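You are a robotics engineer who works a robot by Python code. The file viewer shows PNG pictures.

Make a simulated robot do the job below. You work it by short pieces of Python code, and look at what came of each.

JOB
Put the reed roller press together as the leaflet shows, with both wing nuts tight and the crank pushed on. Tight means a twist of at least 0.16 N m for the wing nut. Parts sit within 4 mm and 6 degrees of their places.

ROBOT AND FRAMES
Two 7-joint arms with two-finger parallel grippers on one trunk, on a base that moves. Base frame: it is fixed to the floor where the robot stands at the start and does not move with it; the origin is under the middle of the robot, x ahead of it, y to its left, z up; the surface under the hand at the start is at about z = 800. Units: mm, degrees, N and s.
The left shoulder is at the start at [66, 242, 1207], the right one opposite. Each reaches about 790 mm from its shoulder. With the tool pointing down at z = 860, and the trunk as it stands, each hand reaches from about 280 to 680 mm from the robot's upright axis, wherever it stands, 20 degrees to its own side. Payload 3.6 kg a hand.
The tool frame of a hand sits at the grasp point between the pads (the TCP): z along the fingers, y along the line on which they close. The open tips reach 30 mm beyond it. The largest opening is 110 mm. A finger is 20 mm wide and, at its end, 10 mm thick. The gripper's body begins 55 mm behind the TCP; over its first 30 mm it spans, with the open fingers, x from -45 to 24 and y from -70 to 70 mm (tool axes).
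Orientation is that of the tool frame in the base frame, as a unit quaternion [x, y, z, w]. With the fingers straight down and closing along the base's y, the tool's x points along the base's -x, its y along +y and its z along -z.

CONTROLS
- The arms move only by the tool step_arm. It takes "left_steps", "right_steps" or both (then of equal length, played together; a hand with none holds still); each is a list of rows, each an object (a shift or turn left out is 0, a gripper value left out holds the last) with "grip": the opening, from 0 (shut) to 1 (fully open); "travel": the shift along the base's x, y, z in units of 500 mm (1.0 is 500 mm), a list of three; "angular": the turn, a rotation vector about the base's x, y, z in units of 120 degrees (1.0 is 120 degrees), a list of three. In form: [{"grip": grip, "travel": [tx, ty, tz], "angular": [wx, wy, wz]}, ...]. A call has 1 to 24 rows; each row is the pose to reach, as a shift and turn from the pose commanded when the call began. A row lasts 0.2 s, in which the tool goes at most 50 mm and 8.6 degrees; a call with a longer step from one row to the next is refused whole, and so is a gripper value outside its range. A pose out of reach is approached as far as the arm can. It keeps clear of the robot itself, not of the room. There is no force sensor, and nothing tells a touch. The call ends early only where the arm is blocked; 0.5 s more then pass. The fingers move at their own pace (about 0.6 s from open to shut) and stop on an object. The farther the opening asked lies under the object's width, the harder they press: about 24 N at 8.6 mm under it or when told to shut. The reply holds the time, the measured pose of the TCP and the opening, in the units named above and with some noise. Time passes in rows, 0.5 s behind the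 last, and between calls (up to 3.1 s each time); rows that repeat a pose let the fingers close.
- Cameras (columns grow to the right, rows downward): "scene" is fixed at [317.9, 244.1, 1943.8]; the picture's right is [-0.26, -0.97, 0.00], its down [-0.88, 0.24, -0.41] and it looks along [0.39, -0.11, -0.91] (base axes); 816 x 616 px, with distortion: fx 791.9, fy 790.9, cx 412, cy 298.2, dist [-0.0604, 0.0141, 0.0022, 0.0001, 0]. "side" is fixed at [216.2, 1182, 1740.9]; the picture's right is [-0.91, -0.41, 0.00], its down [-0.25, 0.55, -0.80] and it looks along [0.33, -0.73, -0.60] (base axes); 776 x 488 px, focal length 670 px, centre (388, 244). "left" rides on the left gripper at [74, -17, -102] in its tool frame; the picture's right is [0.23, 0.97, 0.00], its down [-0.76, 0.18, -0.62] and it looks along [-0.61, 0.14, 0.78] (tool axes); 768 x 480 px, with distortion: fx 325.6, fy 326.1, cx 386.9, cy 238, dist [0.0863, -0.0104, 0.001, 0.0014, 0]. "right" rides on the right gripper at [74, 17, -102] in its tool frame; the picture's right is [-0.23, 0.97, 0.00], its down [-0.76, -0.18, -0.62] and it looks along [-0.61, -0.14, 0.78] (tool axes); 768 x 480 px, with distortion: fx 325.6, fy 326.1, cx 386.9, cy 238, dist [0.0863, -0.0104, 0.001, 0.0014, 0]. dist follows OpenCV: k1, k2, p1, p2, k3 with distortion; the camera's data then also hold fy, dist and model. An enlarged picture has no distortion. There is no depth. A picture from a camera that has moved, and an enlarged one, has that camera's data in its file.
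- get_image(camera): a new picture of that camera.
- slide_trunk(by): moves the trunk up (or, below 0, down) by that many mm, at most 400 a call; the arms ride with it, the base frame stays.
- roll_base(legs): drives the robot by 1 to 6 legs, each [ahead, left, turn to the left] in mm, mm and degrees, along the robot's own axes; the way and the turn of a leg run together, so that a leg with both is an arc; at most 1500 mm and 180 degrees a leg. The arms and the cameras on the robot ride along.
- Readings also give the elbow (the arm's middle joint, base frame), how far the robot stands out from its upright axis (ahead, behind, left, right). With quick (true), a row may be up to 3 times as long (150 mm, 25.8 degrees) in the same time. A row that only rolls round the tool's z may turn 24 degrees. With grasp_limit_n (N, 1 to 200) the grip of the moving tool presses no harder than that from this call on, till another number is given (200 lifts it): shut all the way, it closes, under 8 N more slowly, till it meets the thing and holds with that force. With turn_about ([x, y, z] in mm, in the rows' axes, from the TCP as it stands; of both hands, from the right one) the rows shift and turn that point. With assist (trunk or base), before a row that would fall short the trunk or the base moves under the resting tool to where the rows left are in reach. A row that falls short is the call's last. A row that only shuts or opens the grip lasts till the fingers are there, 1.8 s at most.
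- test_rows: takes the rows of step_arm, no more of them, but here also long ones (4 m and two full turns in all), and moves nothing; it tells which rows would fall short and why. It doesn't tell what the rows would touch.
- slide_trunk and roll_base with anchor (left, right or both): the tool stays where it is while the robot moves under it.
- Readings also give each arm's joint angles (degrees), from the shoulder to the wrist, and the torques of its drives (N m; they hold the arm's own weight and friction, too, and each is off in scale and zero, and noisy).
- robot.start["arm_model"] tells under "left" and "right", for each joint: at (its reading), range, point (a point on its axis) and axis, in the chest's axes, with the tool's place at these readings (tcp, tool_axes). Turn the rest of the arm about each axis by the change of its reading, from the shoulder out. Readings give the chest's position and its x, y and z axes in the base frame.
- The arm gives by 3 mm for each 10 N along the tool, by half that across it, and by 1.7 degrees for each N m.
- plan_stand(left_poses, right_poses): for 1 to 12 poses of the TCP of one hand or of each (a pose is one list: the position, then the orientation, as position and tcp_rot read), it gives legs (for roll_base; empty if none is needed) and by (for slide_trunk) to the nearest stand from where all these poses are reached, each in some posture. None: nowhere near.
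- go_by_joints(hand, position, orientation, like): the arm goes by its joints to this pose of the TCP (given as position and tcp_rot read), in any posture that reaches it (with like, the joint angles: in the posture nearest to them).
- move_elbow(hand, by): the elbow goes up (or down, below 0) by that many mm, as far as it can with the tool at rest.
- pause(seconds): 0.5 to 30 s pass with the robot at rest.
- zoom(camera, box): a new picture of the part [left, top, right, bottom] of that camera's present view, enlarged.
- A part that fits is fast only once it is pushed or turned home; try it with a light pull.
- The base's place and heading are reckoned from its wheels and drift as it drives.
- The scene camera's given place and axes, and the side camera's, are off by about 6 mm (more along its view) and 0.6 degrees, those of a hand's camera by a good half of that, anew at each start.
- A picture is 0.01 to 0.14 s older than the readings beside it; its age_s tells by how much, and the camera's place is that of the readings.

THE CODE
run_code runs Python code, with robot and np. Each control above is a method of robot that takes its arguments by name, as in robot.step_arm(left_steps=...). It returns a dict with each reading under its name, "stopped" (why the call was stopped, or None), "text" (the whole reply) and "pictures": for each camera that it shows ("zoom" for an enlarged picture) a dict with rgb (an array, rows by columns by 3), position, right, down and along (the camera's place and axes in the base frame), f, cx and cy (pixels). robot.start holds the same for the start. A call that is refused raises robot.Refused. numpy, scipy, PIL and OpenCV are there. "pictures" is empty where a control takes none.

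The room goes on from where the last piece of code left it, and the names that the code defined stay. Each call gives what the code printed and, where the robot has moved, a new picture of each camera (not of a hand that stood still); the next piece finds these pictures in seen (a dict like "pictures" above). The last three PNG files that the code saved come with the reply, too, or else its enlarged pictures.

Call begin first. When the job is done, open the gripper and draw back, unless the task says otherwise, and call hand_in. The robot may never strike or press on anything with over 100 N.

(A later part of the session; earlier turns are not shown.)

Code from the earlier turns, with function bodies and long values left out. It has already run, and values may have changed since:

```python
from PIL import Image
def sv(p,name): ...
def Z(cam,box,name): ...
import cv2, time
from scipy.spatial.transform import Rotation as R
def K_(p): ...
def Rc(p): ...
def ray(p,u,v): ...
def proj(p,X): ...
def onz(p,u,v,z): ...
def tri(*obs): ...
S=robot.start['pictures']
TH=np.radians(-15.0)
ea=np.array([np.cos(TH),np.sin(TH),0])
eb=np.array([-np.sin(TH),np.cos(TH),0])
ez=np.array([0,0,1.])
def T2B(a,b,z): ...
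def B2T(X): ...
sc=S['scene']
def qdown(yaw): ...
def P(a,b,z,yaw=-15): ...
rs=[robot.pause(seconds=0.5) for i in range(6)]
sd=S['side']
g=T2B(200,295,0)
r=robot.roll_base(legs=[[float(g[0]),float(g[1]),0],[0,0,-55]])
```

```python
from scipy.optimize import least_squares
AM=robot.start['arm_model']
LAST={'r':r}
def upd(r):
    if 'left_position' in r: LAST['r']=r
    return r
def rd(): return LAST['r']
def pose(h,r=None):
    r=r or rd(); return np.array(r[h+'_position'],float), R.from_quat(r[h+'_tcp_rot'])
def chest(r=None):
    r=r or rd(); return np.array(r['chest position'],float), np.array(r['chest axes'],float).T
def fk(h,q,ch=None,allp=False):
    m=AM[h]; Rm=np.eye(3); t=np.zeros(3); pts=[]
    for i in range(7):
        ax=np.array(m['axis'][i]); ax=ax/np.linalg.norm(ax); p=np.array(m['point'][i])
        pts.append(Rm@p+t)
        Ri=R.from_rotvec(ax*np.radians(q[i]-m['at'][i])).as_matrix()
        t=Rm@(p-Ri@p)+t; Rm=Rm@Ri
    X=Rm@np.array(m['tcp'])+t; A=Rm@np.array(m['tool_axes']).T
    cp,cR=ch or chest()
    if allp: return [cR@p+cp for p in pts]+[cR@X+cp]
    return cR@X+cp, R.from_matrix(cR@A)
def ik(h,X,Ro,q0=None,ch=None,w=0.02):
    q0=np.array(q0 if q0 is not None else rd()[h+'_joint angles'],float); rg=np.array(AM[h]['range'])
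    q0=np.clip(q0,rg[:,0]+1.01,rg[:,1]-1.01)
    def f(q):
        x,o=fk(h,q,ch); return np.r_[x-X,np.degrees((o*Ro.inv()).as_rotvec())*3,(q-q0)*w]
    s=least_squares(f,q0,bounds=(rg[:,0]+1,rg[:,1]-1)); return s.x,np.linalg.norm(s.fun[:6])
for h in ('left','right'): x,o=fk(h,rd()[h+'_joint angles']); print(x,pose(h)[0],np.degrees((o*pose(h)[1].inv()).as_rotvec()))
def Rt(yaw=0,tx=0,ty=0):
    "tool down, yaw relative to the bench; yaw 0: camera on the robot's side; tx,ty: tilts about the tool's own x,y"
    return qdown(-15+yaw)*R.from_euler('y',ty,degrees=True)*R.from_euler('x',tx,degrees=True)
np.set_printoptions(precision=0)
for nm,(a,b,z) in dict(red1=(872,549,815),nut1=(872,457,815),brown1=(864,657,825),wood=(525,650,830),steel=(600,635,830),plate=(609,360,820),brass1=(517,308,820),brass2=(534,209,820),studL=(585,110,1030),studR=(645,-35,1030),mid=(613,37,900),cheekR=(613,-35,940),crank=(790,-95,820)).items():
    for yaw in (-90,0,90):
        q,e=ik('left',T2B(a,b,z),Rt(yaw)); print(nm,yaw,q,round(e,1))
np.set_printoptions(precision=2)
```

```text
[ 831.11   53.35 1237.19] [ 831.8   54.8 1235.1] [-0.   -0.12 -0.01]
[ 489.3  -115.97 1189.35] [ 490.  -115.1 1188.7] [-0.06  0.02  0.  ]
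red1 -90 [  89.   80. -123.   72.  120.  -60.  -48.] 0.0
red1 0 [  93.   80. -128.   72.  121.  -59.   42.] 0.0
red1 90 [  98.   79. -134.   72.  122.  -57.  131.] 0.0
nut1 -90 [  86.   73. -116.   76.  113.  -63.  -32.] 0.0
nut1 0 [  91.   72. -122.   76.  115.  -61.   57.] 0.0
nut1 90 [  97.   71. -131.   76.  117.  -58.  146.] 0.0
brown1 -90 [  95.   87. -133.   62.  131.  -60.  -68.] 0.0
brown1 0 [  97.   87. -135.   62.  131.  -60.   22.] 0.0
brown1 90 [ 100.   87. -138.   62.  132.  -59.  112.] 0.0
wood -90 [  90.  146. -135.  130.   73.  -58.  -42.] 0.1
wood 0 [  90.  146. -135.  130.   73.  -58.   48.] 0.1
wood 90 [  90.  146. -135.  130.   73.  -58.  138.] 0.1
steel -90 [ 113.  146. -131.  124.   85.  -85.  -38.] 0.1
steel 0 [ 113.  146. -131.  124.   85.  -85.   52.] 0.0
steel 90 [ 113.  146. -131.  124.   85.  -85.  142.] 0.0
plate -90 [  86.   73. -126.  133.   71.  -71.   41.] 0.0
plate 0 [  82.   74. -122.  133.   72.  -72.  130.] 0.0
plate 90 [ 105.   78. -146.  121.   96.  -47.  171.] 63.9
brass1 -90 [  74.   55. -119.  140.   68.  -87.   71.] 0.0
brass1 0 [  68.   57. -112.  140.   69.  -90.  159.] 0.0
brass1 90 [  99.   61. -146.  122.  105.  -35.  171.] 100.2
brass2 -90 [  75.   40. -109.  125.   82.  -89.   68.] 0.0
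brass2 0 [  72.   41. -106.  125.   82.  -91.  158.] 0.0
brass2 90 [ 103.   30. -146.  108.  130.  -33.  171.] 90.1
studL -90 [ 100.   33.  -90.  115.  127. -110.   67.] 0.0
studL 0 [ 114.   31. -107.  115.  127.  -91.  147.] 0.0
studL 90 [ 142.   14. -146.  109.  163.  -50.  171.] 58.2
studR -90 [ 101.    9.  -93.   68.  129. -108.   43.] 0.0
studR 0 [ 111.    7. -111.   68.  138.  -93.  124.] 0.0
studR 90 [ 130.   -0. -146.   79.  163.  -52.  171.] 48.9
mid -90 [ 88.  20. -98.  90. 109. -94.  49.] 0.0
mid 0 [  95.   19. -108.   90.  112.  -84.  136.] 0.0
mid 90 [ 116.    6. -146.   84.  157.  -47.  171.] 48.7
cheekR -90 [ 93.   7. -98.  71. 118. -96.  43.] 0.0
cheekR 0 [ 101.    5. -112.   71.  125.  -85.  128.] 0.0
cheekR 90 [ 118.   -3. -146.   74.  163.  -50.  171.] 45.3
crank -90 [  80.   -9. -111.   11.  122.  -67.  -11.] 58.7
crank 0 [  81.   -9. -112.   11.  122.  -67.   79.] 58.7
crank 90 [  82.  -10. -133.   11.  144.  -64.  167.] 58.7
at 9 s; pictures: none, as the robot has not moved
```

```python
from scipy.spatial.transform import Slerp
CAMP={'left':np.array([74,-17,-102.]),'right':np.array([74,17,-102.])}
def mkrows(X0,R0,way,v=35,w=7,ease=True):
    "way: list of (X,R); returns list of poses"
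    out=[];Xa,Ra=X0,R0
    for X,Ro in way:
        d=np.linalg.norm(X-Xa); rv=(Ro*Ra.inv()).as_rotvec(); an=np.degrees(np.linalg.norm(rv))
        n=max(d/v,an/w,1e-6)
        if ease and n>1.5:
            N=int(np.ceil(n))+2; st=np.ones(N); st[0]=st[-1]=0.3; st[1]=st[-2]=0.7
            if N==4: st=np.array([.4,1,1,.4])
            ss=np.cumsum(st)/st.sum()
        else:
            N=int(np.ceil(n)); ss=np.arange(1,N+1)/N
        for s in ss: out.append((Xa+(X-Xa)*s,R.from_rotvec(rv*s)*Ra))
        Xa,Ra=X,Ro
    return out
def torow(X0,R0,X,Ro,grip=None):
    d={'travel':[float(x) for x in (X-X0)/500],'angular':[float(x) for x in np.degrees((Ro*R0.inv()).as_rotvec())/120]}
    if grip is not None: d['grip']=float(grip)
    return d
def play(h,X0,R0,poses,grip=None,**kw):
    r=None
    for i in range(0,len(poses),24):
        ch=poses[i:i+24]
        r=upd(robot.step_arm(**{h+'_steps':[torow(X0,R0,X,Ro,grip) for X,Ro in ch]},**kw))
        if r['stopped']: print('STOPPED',r['stopped']); raise RuntimeError('stopped: '+r['text'])
        X0,R0=ch[-1]
    return r
def test(h,way):
    X0,R0=pose(h); ps=mkrows(X0,R0,way,v=100,w=30,ease=False)[:24]
    return robot.test_rows(**{h+'_steps':[torow(X0,R0,X,Ro) for X,Ro in ps]})['text']
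def err(h,X,Ro):
    x,o=pose(h); return x-X,np.degrees((o*Ro.inv()).as_rotvec())
def mv(h,*way,grip=None,v=35,w=7,fix=0,**kw):
    X0,R0=pose(h); r=play(h,X0,R0,mkrows(X0,R0,list(way),v,w),grip,**kw)
    X,Ro=way[-1]
    for i in range(fix):
        e,eo=err(h,X,Ro)
        if np.linalg.norm(e)<0.25 and np.linalg.norm(eo)<0.15: break
        X0,R0=pose(h); r=play(h,X0,R0,[(X,Ro),(X,Ro)])
    e,eo=err(h,X,Ro)
    if np.linalg.norm(e)>3 or np.linalg.norm(eo)>1.5: print('OFF',e,eo,r['text'][:400])
    return r
def rel(h,d=(0,0,0),rot=(0,0,0),v=10,w=5,grip=None,hold=0,**kw):
    "shift (bench axes a,b,z) from the commanded pose"
    X0=np.zeros(3);R0=R.identity()
    ps=mkrows(X0,R0,[(T2B(*d),R.from_rotvec(np.radians(T2B(*rot))))],v,w); ps+=ps[-1:]*hold
    return play(h,X0,R0,ps,grip,**kw)
def st(h):
    r=rd(); print(h,'abz',B2T(r[h+'_position']),'w',r[h+'_gripper_width'],'q',r[h+'_joint angles'],'tq',r[h+'_joint torques'],'elb',B2T(r[h+'_elbow']).round())
def viewpose(h,L,d,Ro,off=20):
    sg=1 if h=='left' else -1
    dirt=np.array([-np.sin(np.radians(off))*0.974,sg*0.225*np.sin(np.radians(off)),np.cos(np.radians(off))])
    C=L-Ro.apply(dirt)*d; return C-Ro.apply(CAMP[h]),Ro
def zm(cam,box): return robot.zoom(camera=cam,box=[int(x) for x in box])['pictures']['zoom']
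VIEWS=[]
def grab(h,tag=''):
    upd(robot.pause(seconds=0.5))
    full=robot.get_image(camera=h)['pictures'][h]
    zs=[zm(h,b) for b in ([0,0,384,240],[192,0,576,240],[384,0,768,240])]
    VIEWS.append(dict(h=h,tag=tag,full=full,z=zs,r={k:v for k,v in rd().items() if k not in('pictures','text')})); return VIEWS[-1]
def mont(ps,name,cols=2,s=1.0):
    ims=[p['rgb'] if isinstance(p,dict) else p for p in ps]
    ims=[cv2.resize(np.ascontiguousarray(i),None,fx=s,fy=s,interpolation=cv2.INTER_AREA) for i in ims]
    H=max(i.shape[0] for i in ims);W=max(i.shape[1] for i in ims);rows=(len(ims)+cols-1)//cols
    M=np.zeros((rows*H,cols*W,3),np.uint8)
    for k,i in enumerate(ims): M[k//cols*H:k//cols*H+i.shape[0],k%cols*W:k%cols*W+i.shape[1]]=i
    Image.fromarray(M).save(name)
L0=T2B(613,37,900)
cand=[(0,0,0,330),(0,0,25,330),(0,0,45,330),(-35,0,20,330),(-70,0,0,330),(30,0,20,330),(0,20,10,330),(0,-20,10,330),(0,0,-25,330)]
for yaw,tx,ty,d in cand:
    X,Ro=viewpose('right',L0,d,Rt(yaw,tx,ty)); q,e=ik('right',X,Ro); print(yaw,tx,ty,B2T(X).round(),B2T(Ro.apply([0,0,1])),q.round(),round(e,1))
```

```text
0 0 0 [ 577.   45. 1108.] [ 0.  0. -1.] [ 124.    2. -106.   84.  -90.   94. -171.] 3.6
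0 0 25 [ 668.   45. 1104.] [-0.42  0.   -0.91] [ 119.  -12. -109.   59.  -90.  102. -171.] 89.0
0 0 45 [ 735.   45. 1073.] [-0.71  0.   -0.71] [ 111.  -19. -110.   44.  -90.  104. -171.] 158.8
-35 0 20 [ 648.   22. 1108.] [-0.28  0.2  -0.94] [ 114.  -14. -109.   39.  -90.  119. -171.] 22.9
-70 0 0 [ 609.   74. 1108.] [ 0.  0. -1.] [ 119.   -6. -101.   72.  -97.  102. -106.] 0.0
30 0 20 [ 641.   63. 1108.] [-0.3  -0.17 -0.94] [ 130.  -10. -115.   84.  -90.   81. -171.] 108.0
0 20 10 [ 611.  116. 1096.] [-0.16 -0.34 -0.93] [ 127.  -22. -112.   69.  -96.  106. -171.] 25.9
0 -20 10 [ 612.  -26. 1102.] [-0.16  0.34 -0.93] [ 111.   12.  -98.   76.  -90.   94. -171.] 57.5
0 0 -25 [ 492.   45. 1073.] [ 0.42 -0.   -0.91] [ 117.   23. -100.  128. -123.   79. -133.] 0.0
at 9 s; pictures: none, as the robot has not moved
```

```python
cand=[(-30,0,0,330),(-60,0,10,330),(-90,0,0,330),(-90,20,0,330),(-60,15,-20,330),(-20,0,-25,330),(0,0,-45,340),(-30,0,-45,340),(20,0,-45,340)]
q=None
for yaw,tx,ty,d in cand:
    X,Ro=viewpose('right',L0,d,Rt(yaw,tx,ty)); q,e=ik('right',X,Ro,q); print(yaw,tx,ty,B2T(X).round(),B2T(Ro.apply([0,0,1])),q.round(),round(e,1))
ways=[viewpose('right',L0,d,Rt(yaw,tx,ty)) for yaw,tx,ty,d in cand]
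print(test('right',ways[:4]))
mv('right',ways[0]); st('right'); print(err('right',*ways[0])); v=grab('right'); mont(v['z'][1:2],'a.png',1)
```

```text
-30 0 0 [ 586.   62. 1108.] [ 0.  0. -1.] [ 120.   -1. -102.   80.  -96.  100. -143.] 0.0
-60 0 10 [ 621.   41. 1111.] [-0.09  0.15 -0.98] [ 116.   -6. -102.   60.  -92.  108. -132.] 0.0
-90 0 0 [ 621.   73. 1108.] [ 0.  0. -1.] [ 118.   -8. -101.   67.  -98.  103.  -89.] 0.0
-90 20 0 [ 692.   73. 1093.] [-0.34 -0.   -0.94] [ 106.  -22.  -90.   34. -123.  127. -117.] 51.3
-60 15 -20 [ 616.  156. 1075.] [-0.06 -0.42 -0.91] [ 106.  -22.  -90.   70. -144.  133. -117.] 24.8
-20 0 -25 [ 503.   86. 1073.] [ 0.4  -0.14 -0.91] [ 100.   10.  -85.  124. -148.  116. -127.] 0.0
0 0 -45 [ 431.   46. 1026.] [ 0.71 -0.   -0.71] [  90.   33.  -92.  143. -163.   93. -134.] 33.7
-30 0 -45 [ 460.  136. 1026.] [ 0.61 -0.35 -0.71] [ 115.  -11. -107.  135. -163.  119.  -81.] 0.0
20 0 -45 [ 439.  -16. 1026.] [ 0.66  0.24 -0.71] [ 134.   40. -144.  141. -163.   27. -103.] 0.0
right hand would fall short: row 7 (row 7: joint 2 at its end (1 is at the shoulder); short by 41.0 mm and 12.0 degrees; no clear posture reaches the last pose from here; it does with the base 200.0 mm ahead and 0.0 to the left; with assist the robot looks for a place from which the rows are in reach)
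right abz [ 586.25   61.53 1108.9 ] w 110.1 q [120.1, -0.6, -101.6, 80.3, -96.0, 99.9, -143.2] tq [19.4, 4.04, 5.45, -1.68, -0.22, 0.14, -0.06] elb [ 340.  -96. 1321.]
(array([-0.02, -0.73,  0.8 ]), array([ 0.04,  0.11, -0.13]))
at 12 s; pictures: scene, right, side, a.png
```

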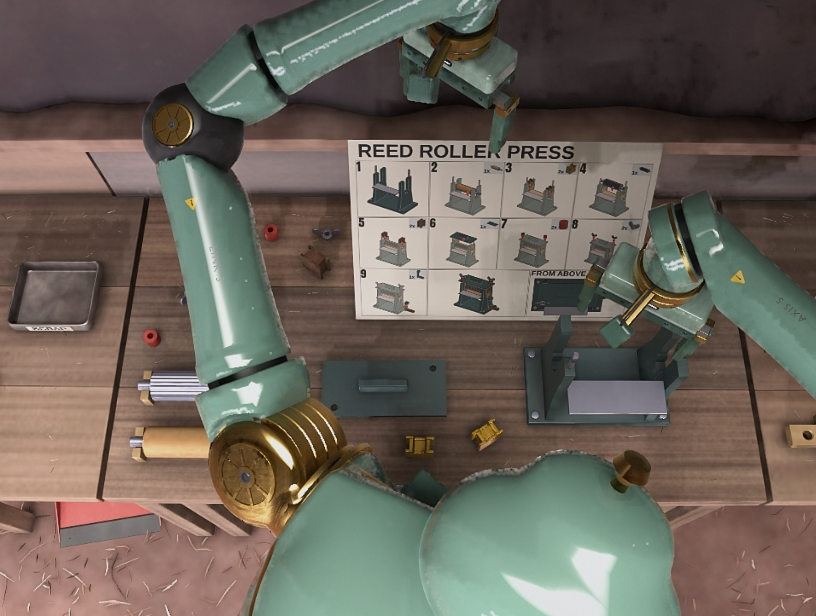

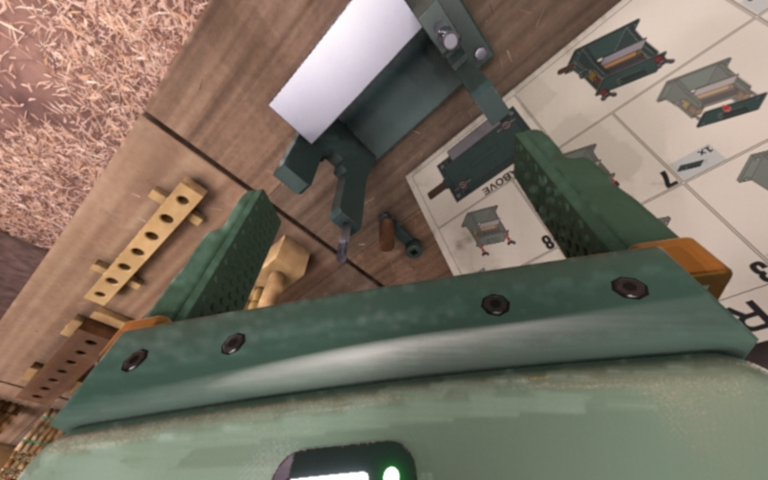

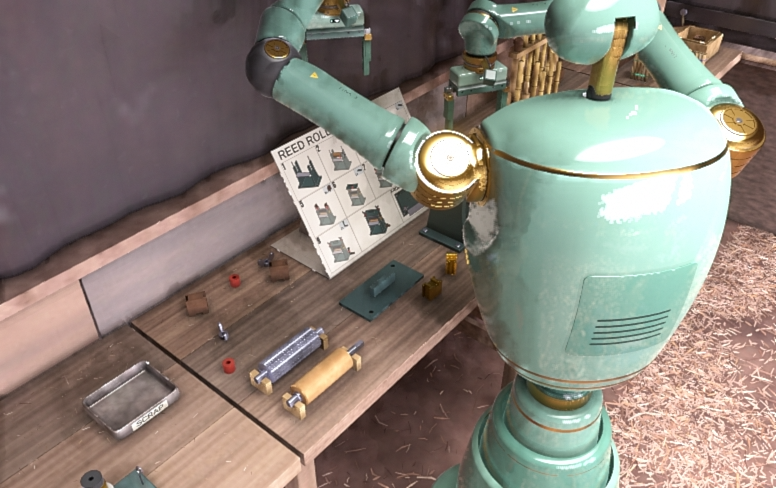

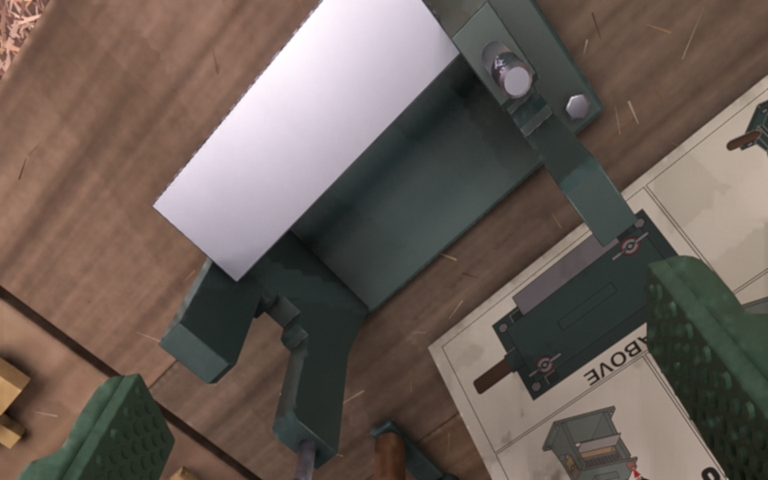

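```python
L0=T2B(600,37,900)
cand=[(-60,0,5,330),(-90,0,0,330),(-90,-15,0,340),(-55,0,-15,340),(-20,0,-25,340),(0,-10,-25,340),(-10,0,-35,350)]
for yaw,tx,ty,d in cand:
    wy=viewpose('right',L0,d,Rt(yaw,tx,ty)); t=test('right',[wy]); print(yaw,tx,ty,B2T(wy[0]).round(),t[:150])
    if 'fall short' in t and 'would fall short' in t: continue
    mv('right',wy); print(err('right',*wy)); grab('right')
st('right')
mont([v['z'][1] for v in VIEWS[1:]],'a.png',2,0.8)
```

```text
-60 0 5 [ 598.   56. 1110.] every row is in reach
(array([-0.57,  0.92, -0.74]), array([-0.18,  0.05,  0.14]))
-90 0 0 [ 608.   73. 1108.] every row is in reach
(array([ 1.96,  1.92, -0.6 ]), array([ 0.11,  0.23, -0.11]))
-90 -15 0 [ 553.   76. 1112.] every row is in reach
(array([-1.27, -1.15,  0.44]), array([-0.17, -0.06,  0.06]))
-55 0 -15 [ 553.  119. 1100.] every row is in reach
(array([ 0.48, -0.52,  1.18]), array([ 0.07, -0.48,  0.02]))
-20 0 -25 [ 483.   89. 1081.] every row is in reach
(array([-1.14, -0.89,  0.38]), array([-0.09, -0.07, -0.21]))
0 -10 -25 [ 473.    8. 1079.] every row is in reach
(array([ 0.77,  0.8 , -1.57]), array([-0.09, -0.02,  0.25]))
-10 0 -35 [ 439.   75. 1061.] right hand would fall short: row 1 (row 1: joint 4 at its end (1 is at the shoulder); short by 10.0 mm and 2.0 degrees; the last pose is in reach with
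right abz [ 473.75    9.23 1077.3 ] w 110.1 q [122.4, 35.8, -108.4, 128.8, -106.5, 60.5, -143.8] tq [15.69, -1.68, 5.38, -1.05, -0.48, -0.42, -0.04] elb [ 190. -217. 1313.]
at 26 s; pictures: scene, right, side, a.png
```

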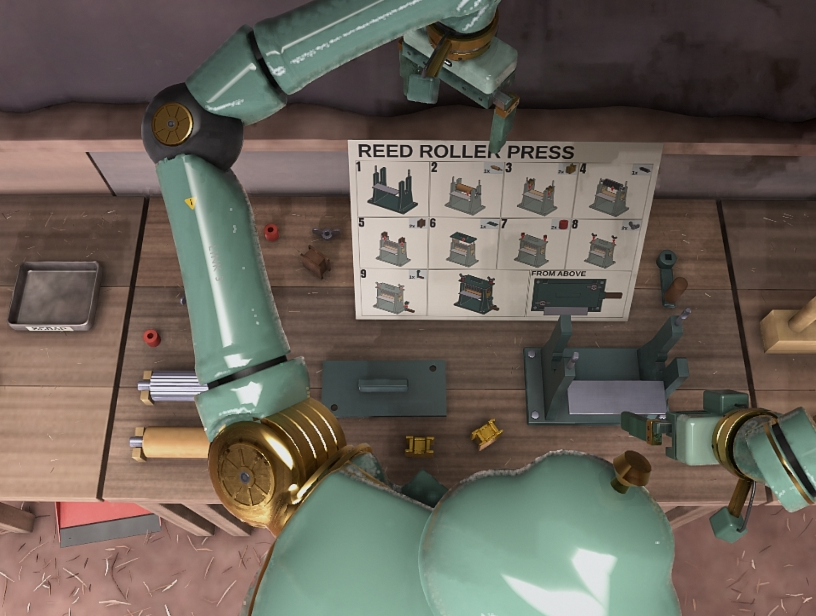

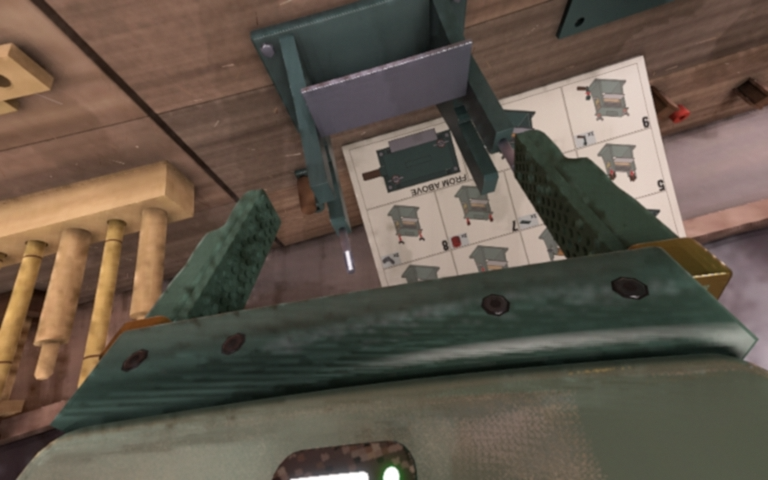

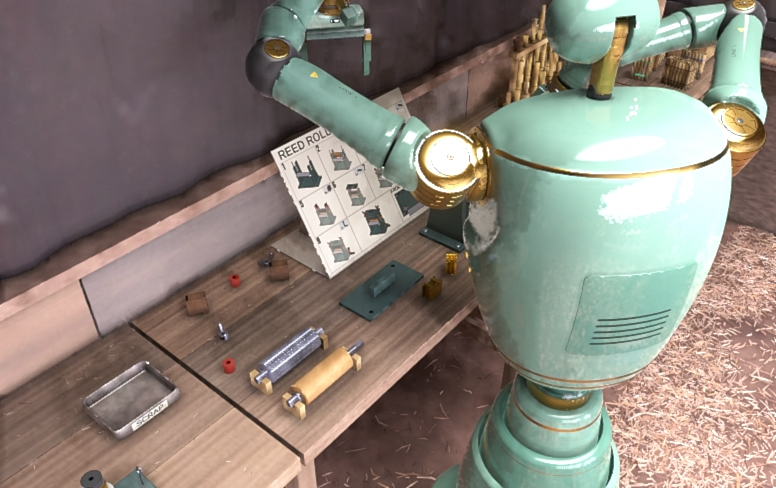

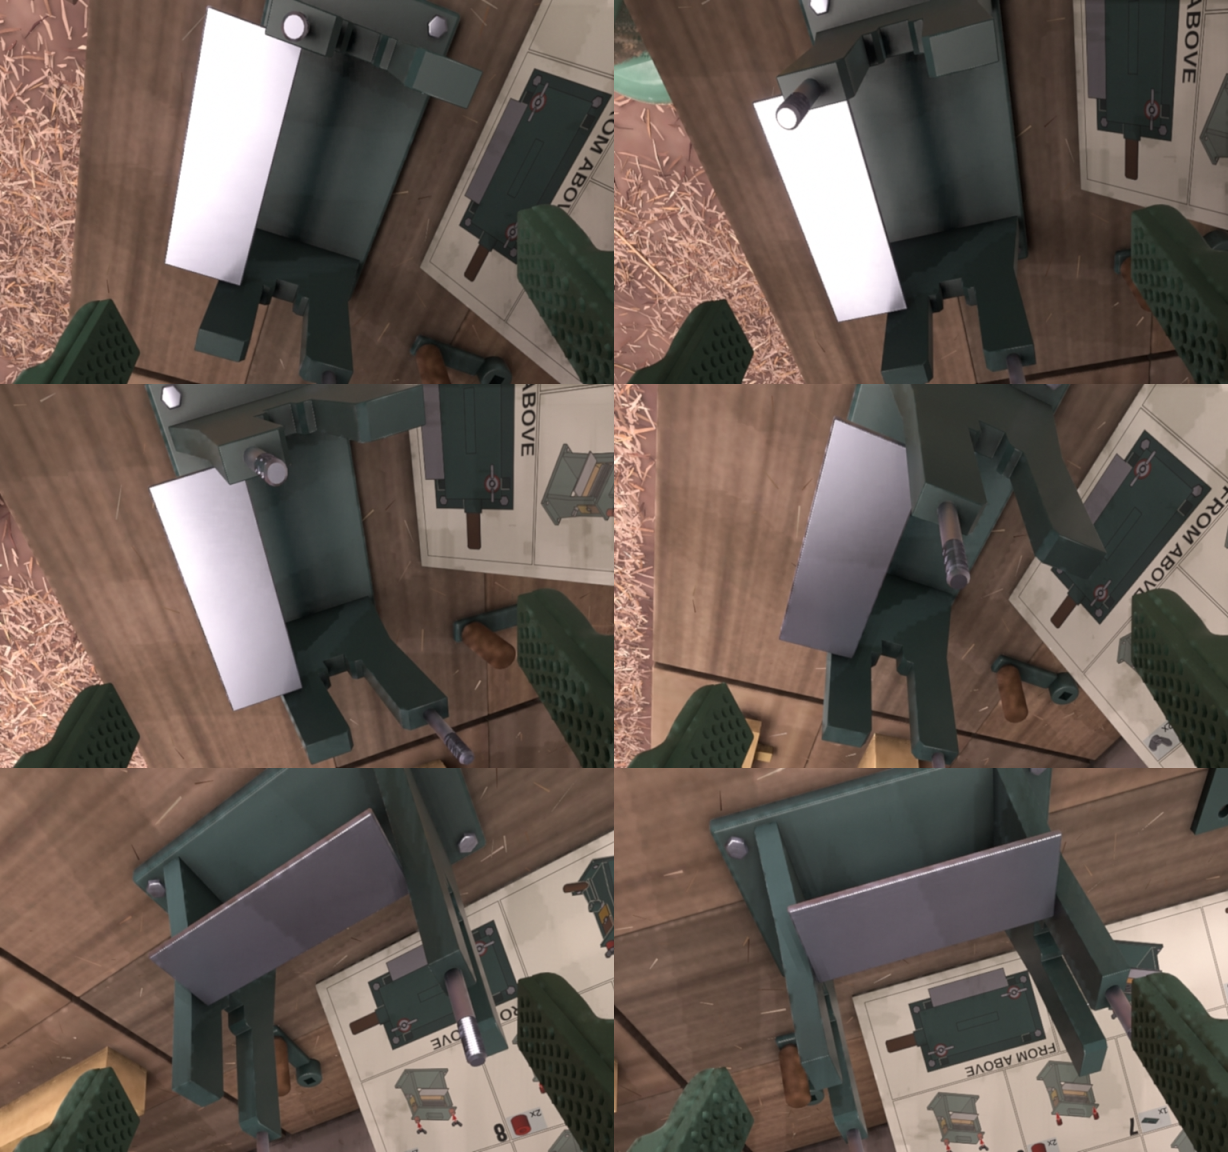

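```python
wy=(T2B(390,-130,1100),Rt(15,-10,-25)); print(test('right',[wy])[:200])
mv('right',wy); st('right')
cand=[(-60,0,0,350),(-90,0,0,335),(-90,20,0,340),(-90,-20,0,340),(-90,0,-25,350),(-120,0,0,340),(-30,0,0,335),(0,0,0,335),(0,0,20,340),(-20,0,-25,345)]
q=None
for yaw,tx,ty,d in cand:
    X,Ro=viewpose('left',L0,d,Rt(yaw,tx,ty)); q,e=ik('left',X,Ro,q); print(yaw,tx,ty,B2T(X).round(),B2T(Ro.apply([0,0,1])),q.round(),round(e,1))
wy=viewpose('left',L0,350,Rt(-60)); print(test('left',[wy]))
mv('left',wy); st('left'); print(err('left',*wy)); grab('left');
```

```text
right hand would fall short: row 2 (row 2: joint 7 at its end (1 is at the shoulder); short by 82.0 mm and 8.0 degrees; another posture of the arm reaches the last pose; with assist the robot looks fo
OFF [ 61.54  59.11 -10.6 ] [-0.2  -0.14 -7.58] t: 26.9
left_position: [833.2, 56.3, 1236.2]
left_tcp_rot: [0.457, 0.889, -0.001, -0.001]
left_gripper_width: 110.0
left_joint angles: [135.8, 54.9, -105.0, 87.6, 163.6, -137.6, 85.5]
left_joint torques: [13.99, -5.61, 5.18, -2.64, 0.19, -0.03, -0.16]
left_elbow: [794.0, 325.4, 1329.6]
right_position: [404.6, -167.4, 1089.4]
right_tcp_rot: [0.045, 0.972, 0.069, 0.222]
right_gripper_width: 110.1
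ri
right abz [ 434.14  -56.98 1089.4 ] w 110.1 q [131.5, 49.6, -118.8, 128.5, -90.2, 57.2, -172.5] tq [14.46, -2.84, 5.2, -1.04, -0.38, -0.34, -0.07] elb [ 105. -225. 1324.]
-60 0 0 [ 570.   69. 1127.] [ 0.  0. -1.] [ 117.   23.  -94.  103.  144. -109.   93.] 0.0
-90 0 0 [ 591.   75. 1113.] [ 0.  0. -1.] [ 109.   26.  -88.  103.  141. -117.   66.] 0.0
-90 20 0 [ 666.   76. 1108.] [-0.34 -0.   -0.94] [ 102.   30.  -82.   81.  155. -123.   47.] 0.0
-90 -20 0 [ 517.   76. 1101.] [ 0.34  0.   -0.94] [ 118.   12.  -95.  115.  136. -119.   90.] 0.0
-90 0 -25 [ 590.  171. 1088.] [-0.   -0.42 -0.91] [ 99.  58. -79. 138. 113. -90.  58.] 0.0
-120 0 0 [ 612.   76. 1117.] [ 0.  0. -1.] [ 109.   27.  -87.  100.  142. -119.   34.] 0.0
-30 0 0 [ 563.   48. 1113.] [ 0.  0. -1.] [ 126.   17. -108.   99.  144.  -93.  112.] 0.0
0 0 0 [ 562.   28. 1113.] [ 0.  0. -1.] [ 131.   12. -115.   94.  148.  -87.  135.] 0.0
0 0 20 [ 637.   28. 1118.] [-0.34  0.   -0.94] [ 116.   20. -105.   74.  163. -106.  123.] 0.0
-20 0 -25 [ 474.   73. 1084.] [ 0.4  -0.14 -0.91] [ 128.    4. -104.  122.  123.  -99.  164.] 0.0
every row is in reach
left abz [ 569.41   67.58 1125.4 ] w 110.0 q [118.8, 22.8, -96.0, 102.8, 144.0, -107.3, 92.3] tq [15.56, 1.07, 5.73, -2.74, 0.15, 0.04, -0.2] elb [ 684.  334. 1317.]
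(array([-1.01, -1.12, -1.49]), array([ 0.18, -0.14, -0.05]))
at 31 s; pictures: scene, right, left, side, 093_zoom.png, 094_zoom.png, 095_zoom.png
```

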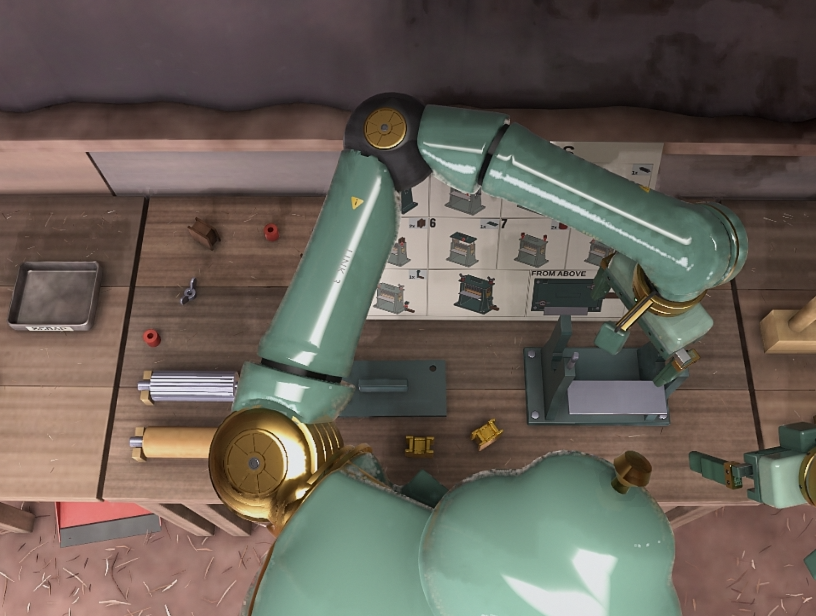

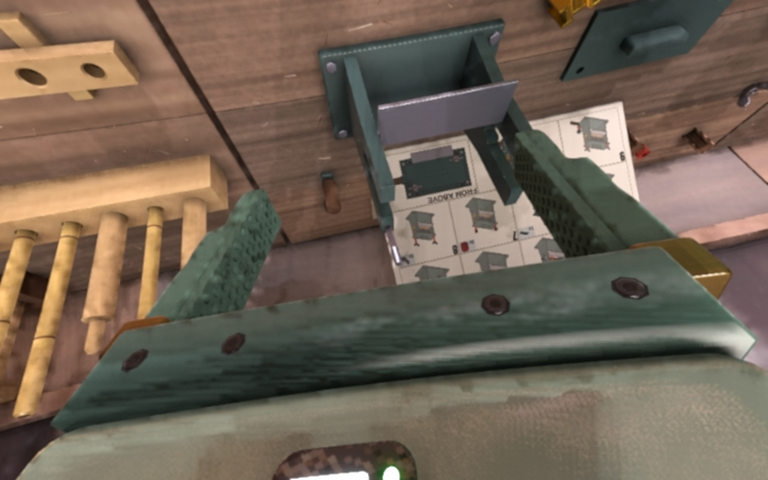

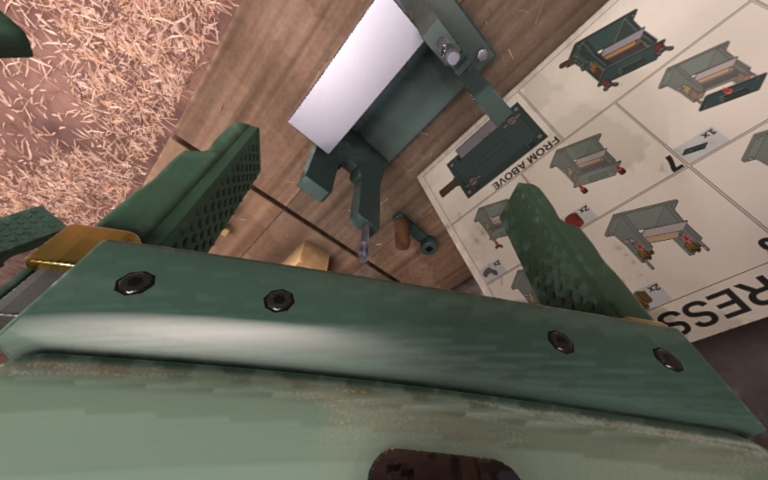

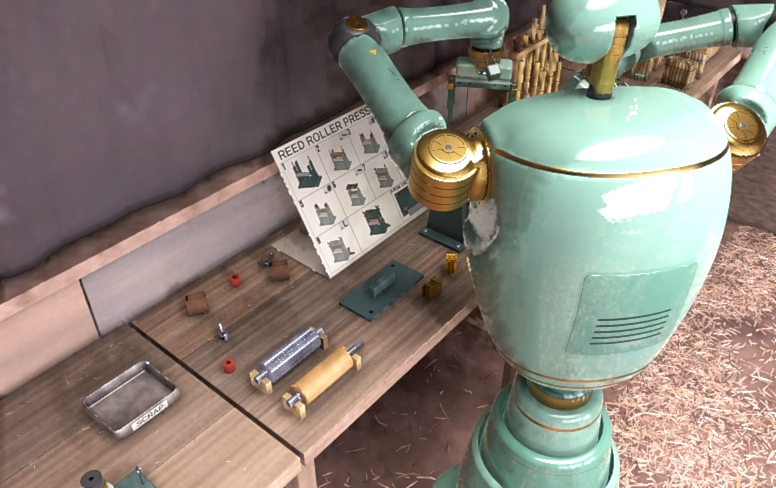

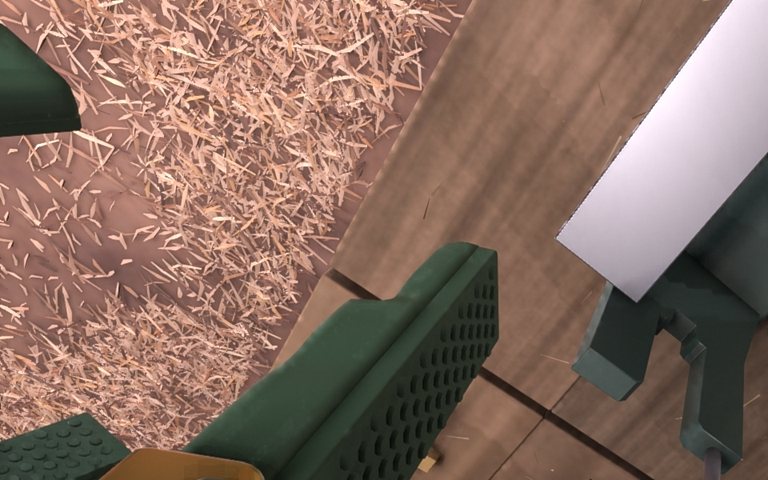

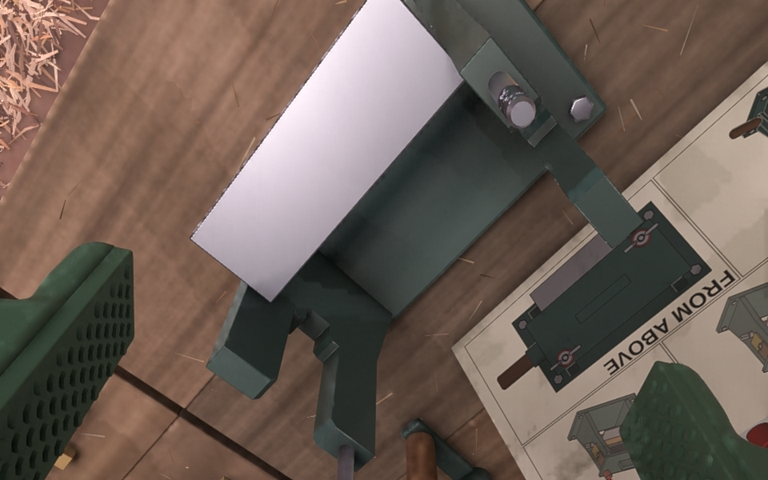

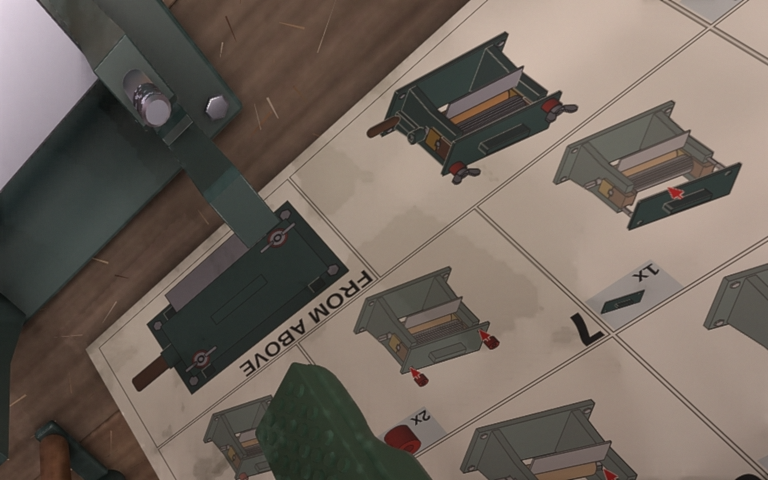

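```python
CMD={h:pose(h) for h in ('left','right')}
def sync(h): CMD[h]=pose(h)
def play(h,poses,grip=None,**kw):
    r=None
    for i in range(0,len(poses),24):
        ch=poses[i:i+24]; X0,R0=CMD[h]
        r=upd(robot.step_arm(**{h+'_steps':[torow(X0,R0,X,Ro,grip) for X,Ro in ch]},**kw))
        CMD[h]=ch[-1]
        if r['stopped'] or 'short' in r['text'] or 'block' in r['text']:
            sync(h); raise RuntimeError('stopped: '+str(r['stopped'])+' '+r['text'])
    return r
def test(h,way):
    X0,R0=CMD[h]; ps=mkrows(X0,R0,way,v=60,w=20,ease=False)
    if len(ps)>24: ps=mkrows(X0,R0,way,v=200,w=45,ease=False)
    return robot.test_rows(**{h+'_steps':[torow(X0,R0,X,Ro) for X,Ro in ps]})['text']
def ok(h,way): return test(h,way).startswith('every row')
def mv(h,*way,grip=None,v=35,w=7,hold=0,**kw):
    t=test(h,list(way))
    if not t.startswith('every row'): raise RuntimeError('not moved: '+t)
    ps=mkrows(*CMD[h],list(way),v,w); ps+=ps[-1:]*hold
    r=play(h,ps,grip,**kw)
    e,eo=err(h,*way[-1])
    if np.linalg.norm(e)>3 or np.linalg.norm(eo)>1.5: print('OFF',B2T(e),B2T(eo))
    return r
def rel(h,d=(0,0,0),rot=(0,0,0),v=10,w=5,**kw):
    X0,R0=CMD[h]; return mv(h,(X0+T2B(*d),R.from_rotvec(np.radians(T2B(*rot)))*R0),v=v,w=w,**kw)
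def dev(h):
    e,eo=err(h,*CMD[h]); return B2T(e),B2T(eo)
def blank(): Image.fromarray(np.zeros((8,8,3),np.uint8)).save('a.png')
mv('right',(T2B(380,-200,1130),Rt(-25,0,-15))); st('right')
for yaw,tx,ty,d in cand[1:]:
    wy=viewpose('left',L0,d,Rt(yaw,tx,ty))
    if not ok('left',[wy]): print('skip',yaw,tx,ty); continue
    mv('left',wy); grab('left'); print(dev('left'))
st('left')
mont([v['z'][1] for v in VIEWS[8:]],'a.png',3,0.6)
```

```text
right abz [ 380.7  -201.02 1130.6 ] w 110.1 q [143.8, 57.4, -125.2, 118.1, -101.3, 86.6, -165.8] tq [12.79, -7.95, 5.36, -1.91, -0.45, -0.3, -0.03] elb [  49. -218. 1331.]
(array([0.7 , 0.15, 1.1 ]), array([-0.11,  0.23,  0.14]))
(array([1.33, 0.72, 2.29]), array([-0.03,  0.04, -0.09]))
(array([-0.47, -1.43,  1.66]), array([-0.12,  0.03,  0.21]))
(array([-0.02, -0.86,  2.47]), array([ 0.  , -0.33,  0.01]))
(array([ 0.12, -0.89,  1.4 ]), array([-0.05,  0.25,  0.03]))
(array([-1.34, -1.32,  1.4 ]), array([-0.13, -0.1 ,  0.08]))
(array([ 0.38, -0.41,  2.1 ]), array([-0.  ,  0.  , -0.06]))
(array([0.61, 0.9 , 1.59]), array([-0.01, -0.01, -0.29]))
(array([-0.26,  0.8 ,  1.32]), array([ 0.02, -0.07, -0.04]))
left abz [ 473.37   73.63 1085.4 ] w 110.0 q [135.8, 2.9, -107.2, 122.1, 124.7, -90.6, 159.7] tq [11.41, 4.02, 3.79, -4.07, -0.14, -0.28, -0.27] elb [ 593.  269. 1388.]
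at 57 s; pictures: scene, right, left, side, a.png
```

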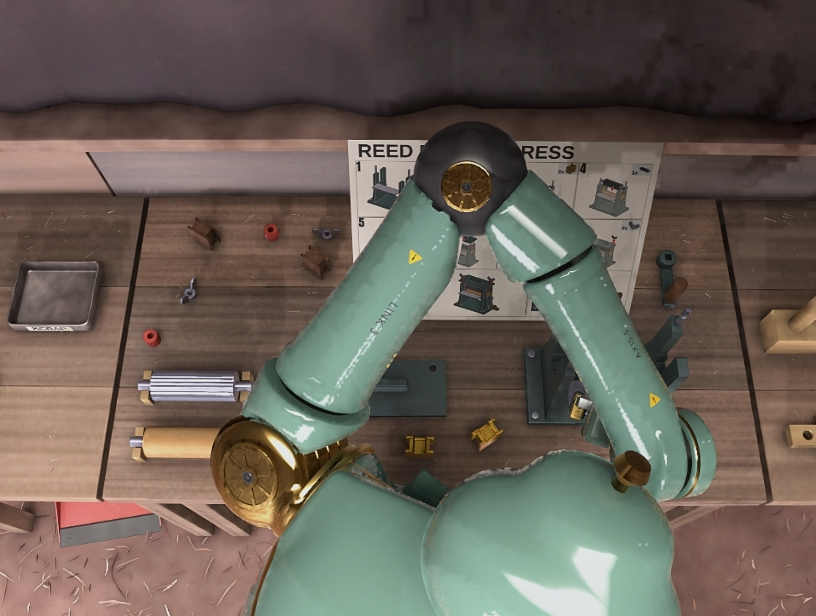

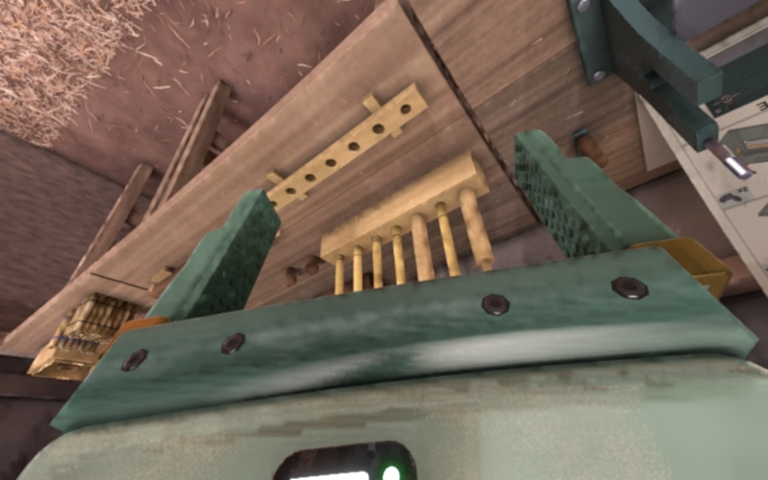

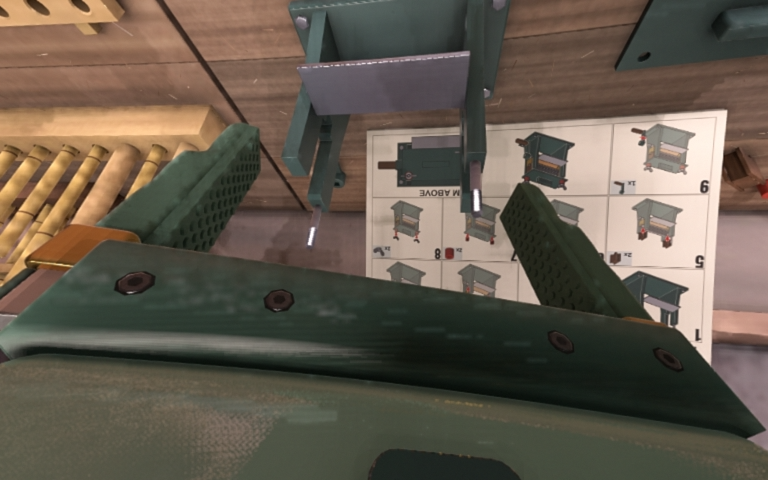

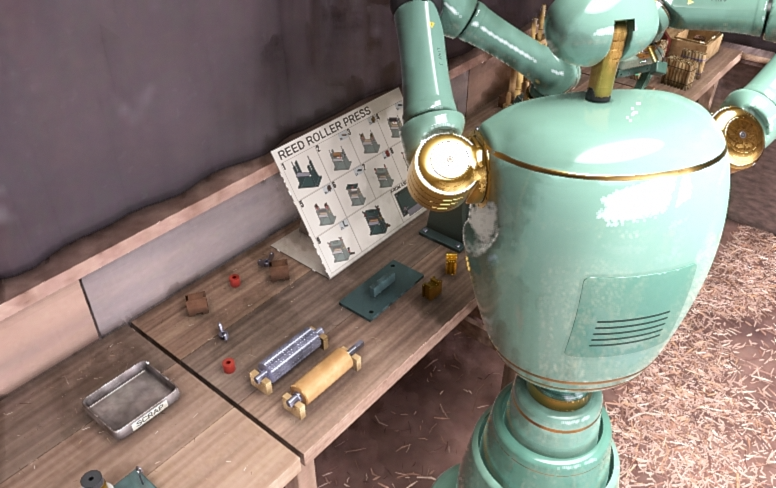

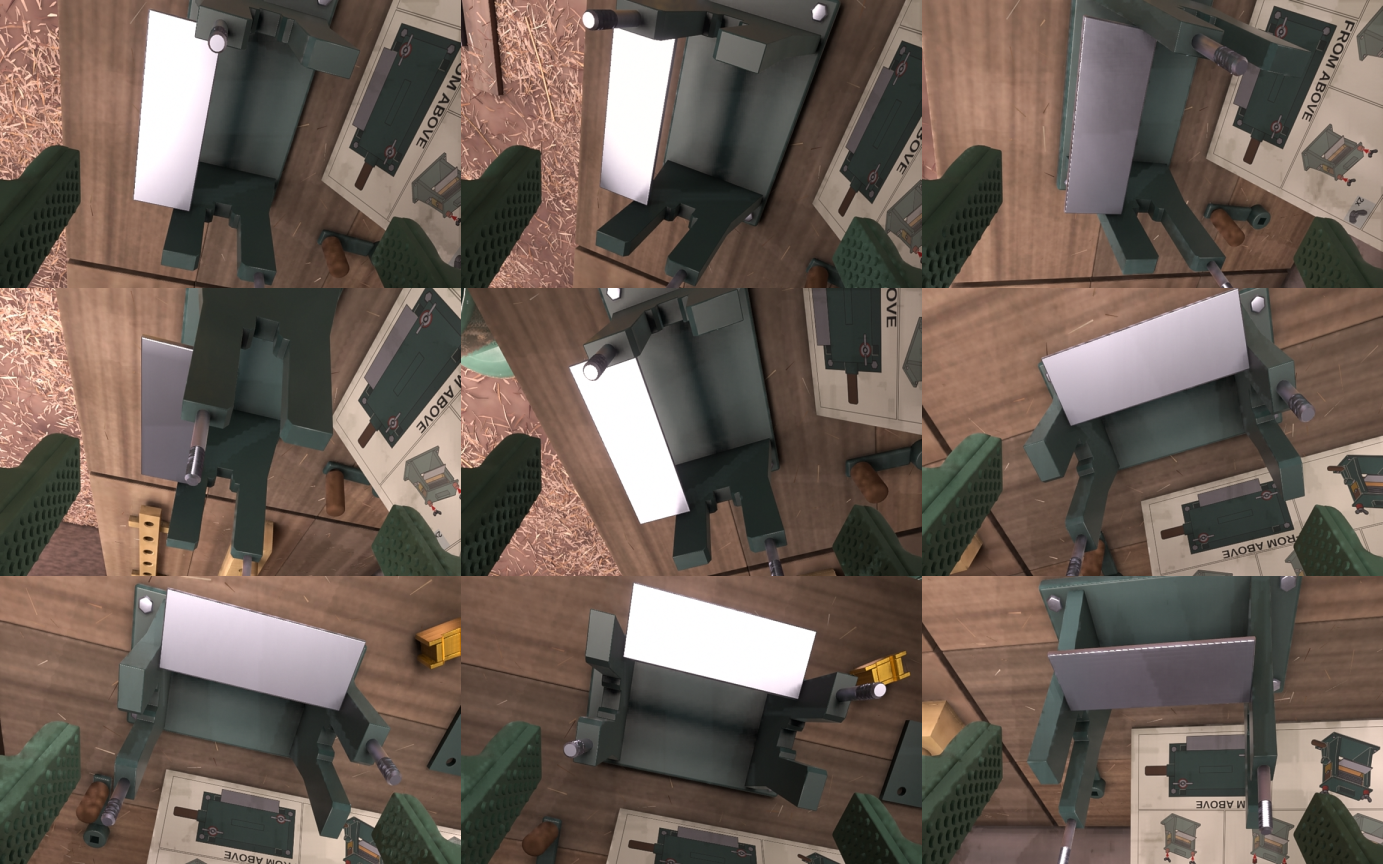

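```python
cand2=[((540,250,800),-90,0,0,300),((590,330,800),-60,0,0,270),((590,330,800),-90,20,0,260),((560,280,800),-90,-10,10,260),((590,360,800),-20,0,10,250),
((565,620,820),-90,0,0,260),((565,640,820),-90,20,0,250),((565,640,820),-45,0,15,250),
((720,690,800),-45,0,0,260),((830,600,800),0,0,0,280),((830,560,800),0,0,-15,280),((840,540,800),-50,0,0,280),((830,560,800),40,0,0,280)]
q=None;W2=[]
for L,yaw,tx,ty,d in cand2:
    X,Ro=viewpose('left',T2B(*L),d,Rt(yaw,tx,ty)); q,e=ik('left',X,Ro,q); W2.append((X,Ro)); print(yaw,tx,ty,B2T(X).round(),B2T(Ro.apply([0,0,1])),q.round(),round(e,1))
```

```text
-90 0 0 [534. 276. 980.] [ 0.  0. -1.] [ 121.   48. -124.  143.  116.  -82.   62.] 25.1
-60 0 0 [579. 342. 952.] [ 0.  0. -1.] [ 132.   67. -146.  143.  108.  -79.   71.] 27.0
-90 20 0 [636. 343. 935.] [-0.34 -0.   -0.94] [ 126.   75. -140.  127.  126.  -82.   15.] 0.0
-90 -10 10 [532. 268. 940.] [ 0.17  0.17 -0.97] [ 120.   27. -133.  143.  105.  -81.   82.] 6.8
-20 0 10 [602. 353. 933.] [-0.16  0.06 -0.98] [ 130.   74. -146.  140.  110.  -82.  104.] 0.0
-90 0 0 [562. 633. 962.] [ 0.  0. -1.] [ 38. 146. -97. 142. 101. -31. -52.] 0.3
-90 20 0 [608. 649. 946.] [-0.34 -0.   -0.94] [ 35. 130. -84. 121. 134. -61. -58.] 0.0
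-45 0 15 [581. 620. 951.] [-0.18  0.18 -0.97] [ 30. 135. -81. 139. 103. -51.  16.] 0.0
-45 0 0 [709. 697. 942.] [ 0.  0. -1.] [ 51. 127. -89. 107. 124. -55. -18.] 0.0
0 0 0 [811. 595. 961.] [ 0.  0. -1.] [ 34. 112. -58.  98. 127. -69.  46.] 0.0
0 0 -15 [770. 555. 951.] [ 0.26  0.   -0.97] [ 42. 118. -69. 122.  92. -49.  70.] 0.0
-50 0 0 [824. 552. 961.] [ 0.  0. -1.] [ 48. 103. -60.  99. 121. -83.  10.] 0.0
40 0 0 [818. 544. 961.] [ 0.  0. -1.] [ 36. 105. -52. 101. 122. -78. 100.] 0.0
at 57 s; pictures: none, as the robot has not moved
```

```python
r=upd(robot.slide_trunk(by=100)); print(r['text']); sync('left'); sync('right')
q=None
for X,Ro in W2:
    q,e=ik('left',X,Ro,q); print(B2T(X).round(),q.round(),round(e,1))
for nm,(a,b,z) in dict(red1=(872,549,805),nut1=(872,457,805),brown1=(864,657,825),wood=(525,650,830),studR=(645,-35,1030),mid=(613,37,900),cheekR=(613,-35,930)).items():
    q,e=ik('left',T2B(a,b,z),Rt(-90)); print(nm,q.round(),round(e,1))
```

```text
t: 58.9
left_position: [475.4, -53.8, 1185.3]
left_tcp_rot: [0.292, 0.932, -0.063, 0.206]
left_gripper_width: 110.0
left_joint angles: [145.8, -3.4, -120.6, 118.1, 126.9, -68.1, 142.8]
left_joint torques: [11.07, 5.73, 2.63, -4.69, -0.06, -0.27, -0.22]
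left_elbow: [572.3, 147.9, 1538.5]
right_position: [314.3, -292.6, 1229.8]
right_tcp_rot: [0.339, 0.932, -0.044, 0.122]
right_gripper_width: 110.1
right_joint angles: [122.0, 58.5, -104.4, 112.8, -112.1, 98.5, -171.3]
right_joint torques: [15.32, -4.36, 6.07, -0.82, -0.44, -0.11, -0.03]
right_elbow: [-7.6, -226.4, 1384.5]
trunk travel left (down, up): [-419.0, 345.0]
robot x, y, heading: [269.5, 228.8, -54.5]
stands out: [486.0, 295.0, 303.0, 564.0]
chest position: [284.2, 213.6, 1304.4]
chest axes: [[0.5794, -0.8126, -0.0635], [0.8142, 0.5806, 0.0002], [0.0367, -0.0518, 0.998]]
[534. 276. 980.] [ 112.   35. -146.  139.   79.  -58.   71.] 0.0
[579. 342. 952.] [ 106.   60. -146.  137.   75.  -66.   82.] 0.0
[636. 343. 935.] [  96.   66. -131.  112.  116.  -66.    5.] 0.0
[532. 268. 940.] [  92.   31. -131.  131.   88.  -89.   82.] 0.0
[602. 353. 933.] [  93.   67. -130.  126.   94.  -70.   99.] 0.0
[562. 633. 962.] [  65.  129. -118.  133.   77.  -49.  -27.] 0.0
[608. 649. 946.] [  68.  114. -113.  111.  116.  -70.  -42.] 0.0
[581. 620. 951.] [  68.  116. -114.  129.   89.  -72.   32.] 0.0
[709. 697. 942.] [  84.  116. -119.   98.  105.  -61.   -7.] 0.0
[811. 595. 961.] [  86.   96. -113.   88.  111.  -71.   51.] 0.0
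[770. 555. 951.] [  88.  103. -119.  111.   77.  -57.   75.] 0.0
[824. 552. 961.] [  91.   90. -116.   88.  111.  -72.    7.] 0.0
[818. 544. 961.] [  91.   91. -116.   90.  110.  -72.   99.] 0.0
red1 [  56.   60. -106.   42.  133.  -53.  -65.] 0.1
nut1 [  63.   54. -111.   47.  125.  -53.  -49.] 0.1
brown1 [  48.   66. -100.   32.  147.  -57.  -83.] 0.1
wood [  62.   99. -146.  115.   13.  -24.   32.] 0.0
studR [  94.    2. -111.   55.  129.  -87.   26.] 0.0
mid [  87.    8. -124.   72.  113.  -64.   31.] 0.0
cheekR [  85.   -3. -117.   50.  122.  -75.   23.] 0.1
at 59 s; pictures: scene, right, left, side
```

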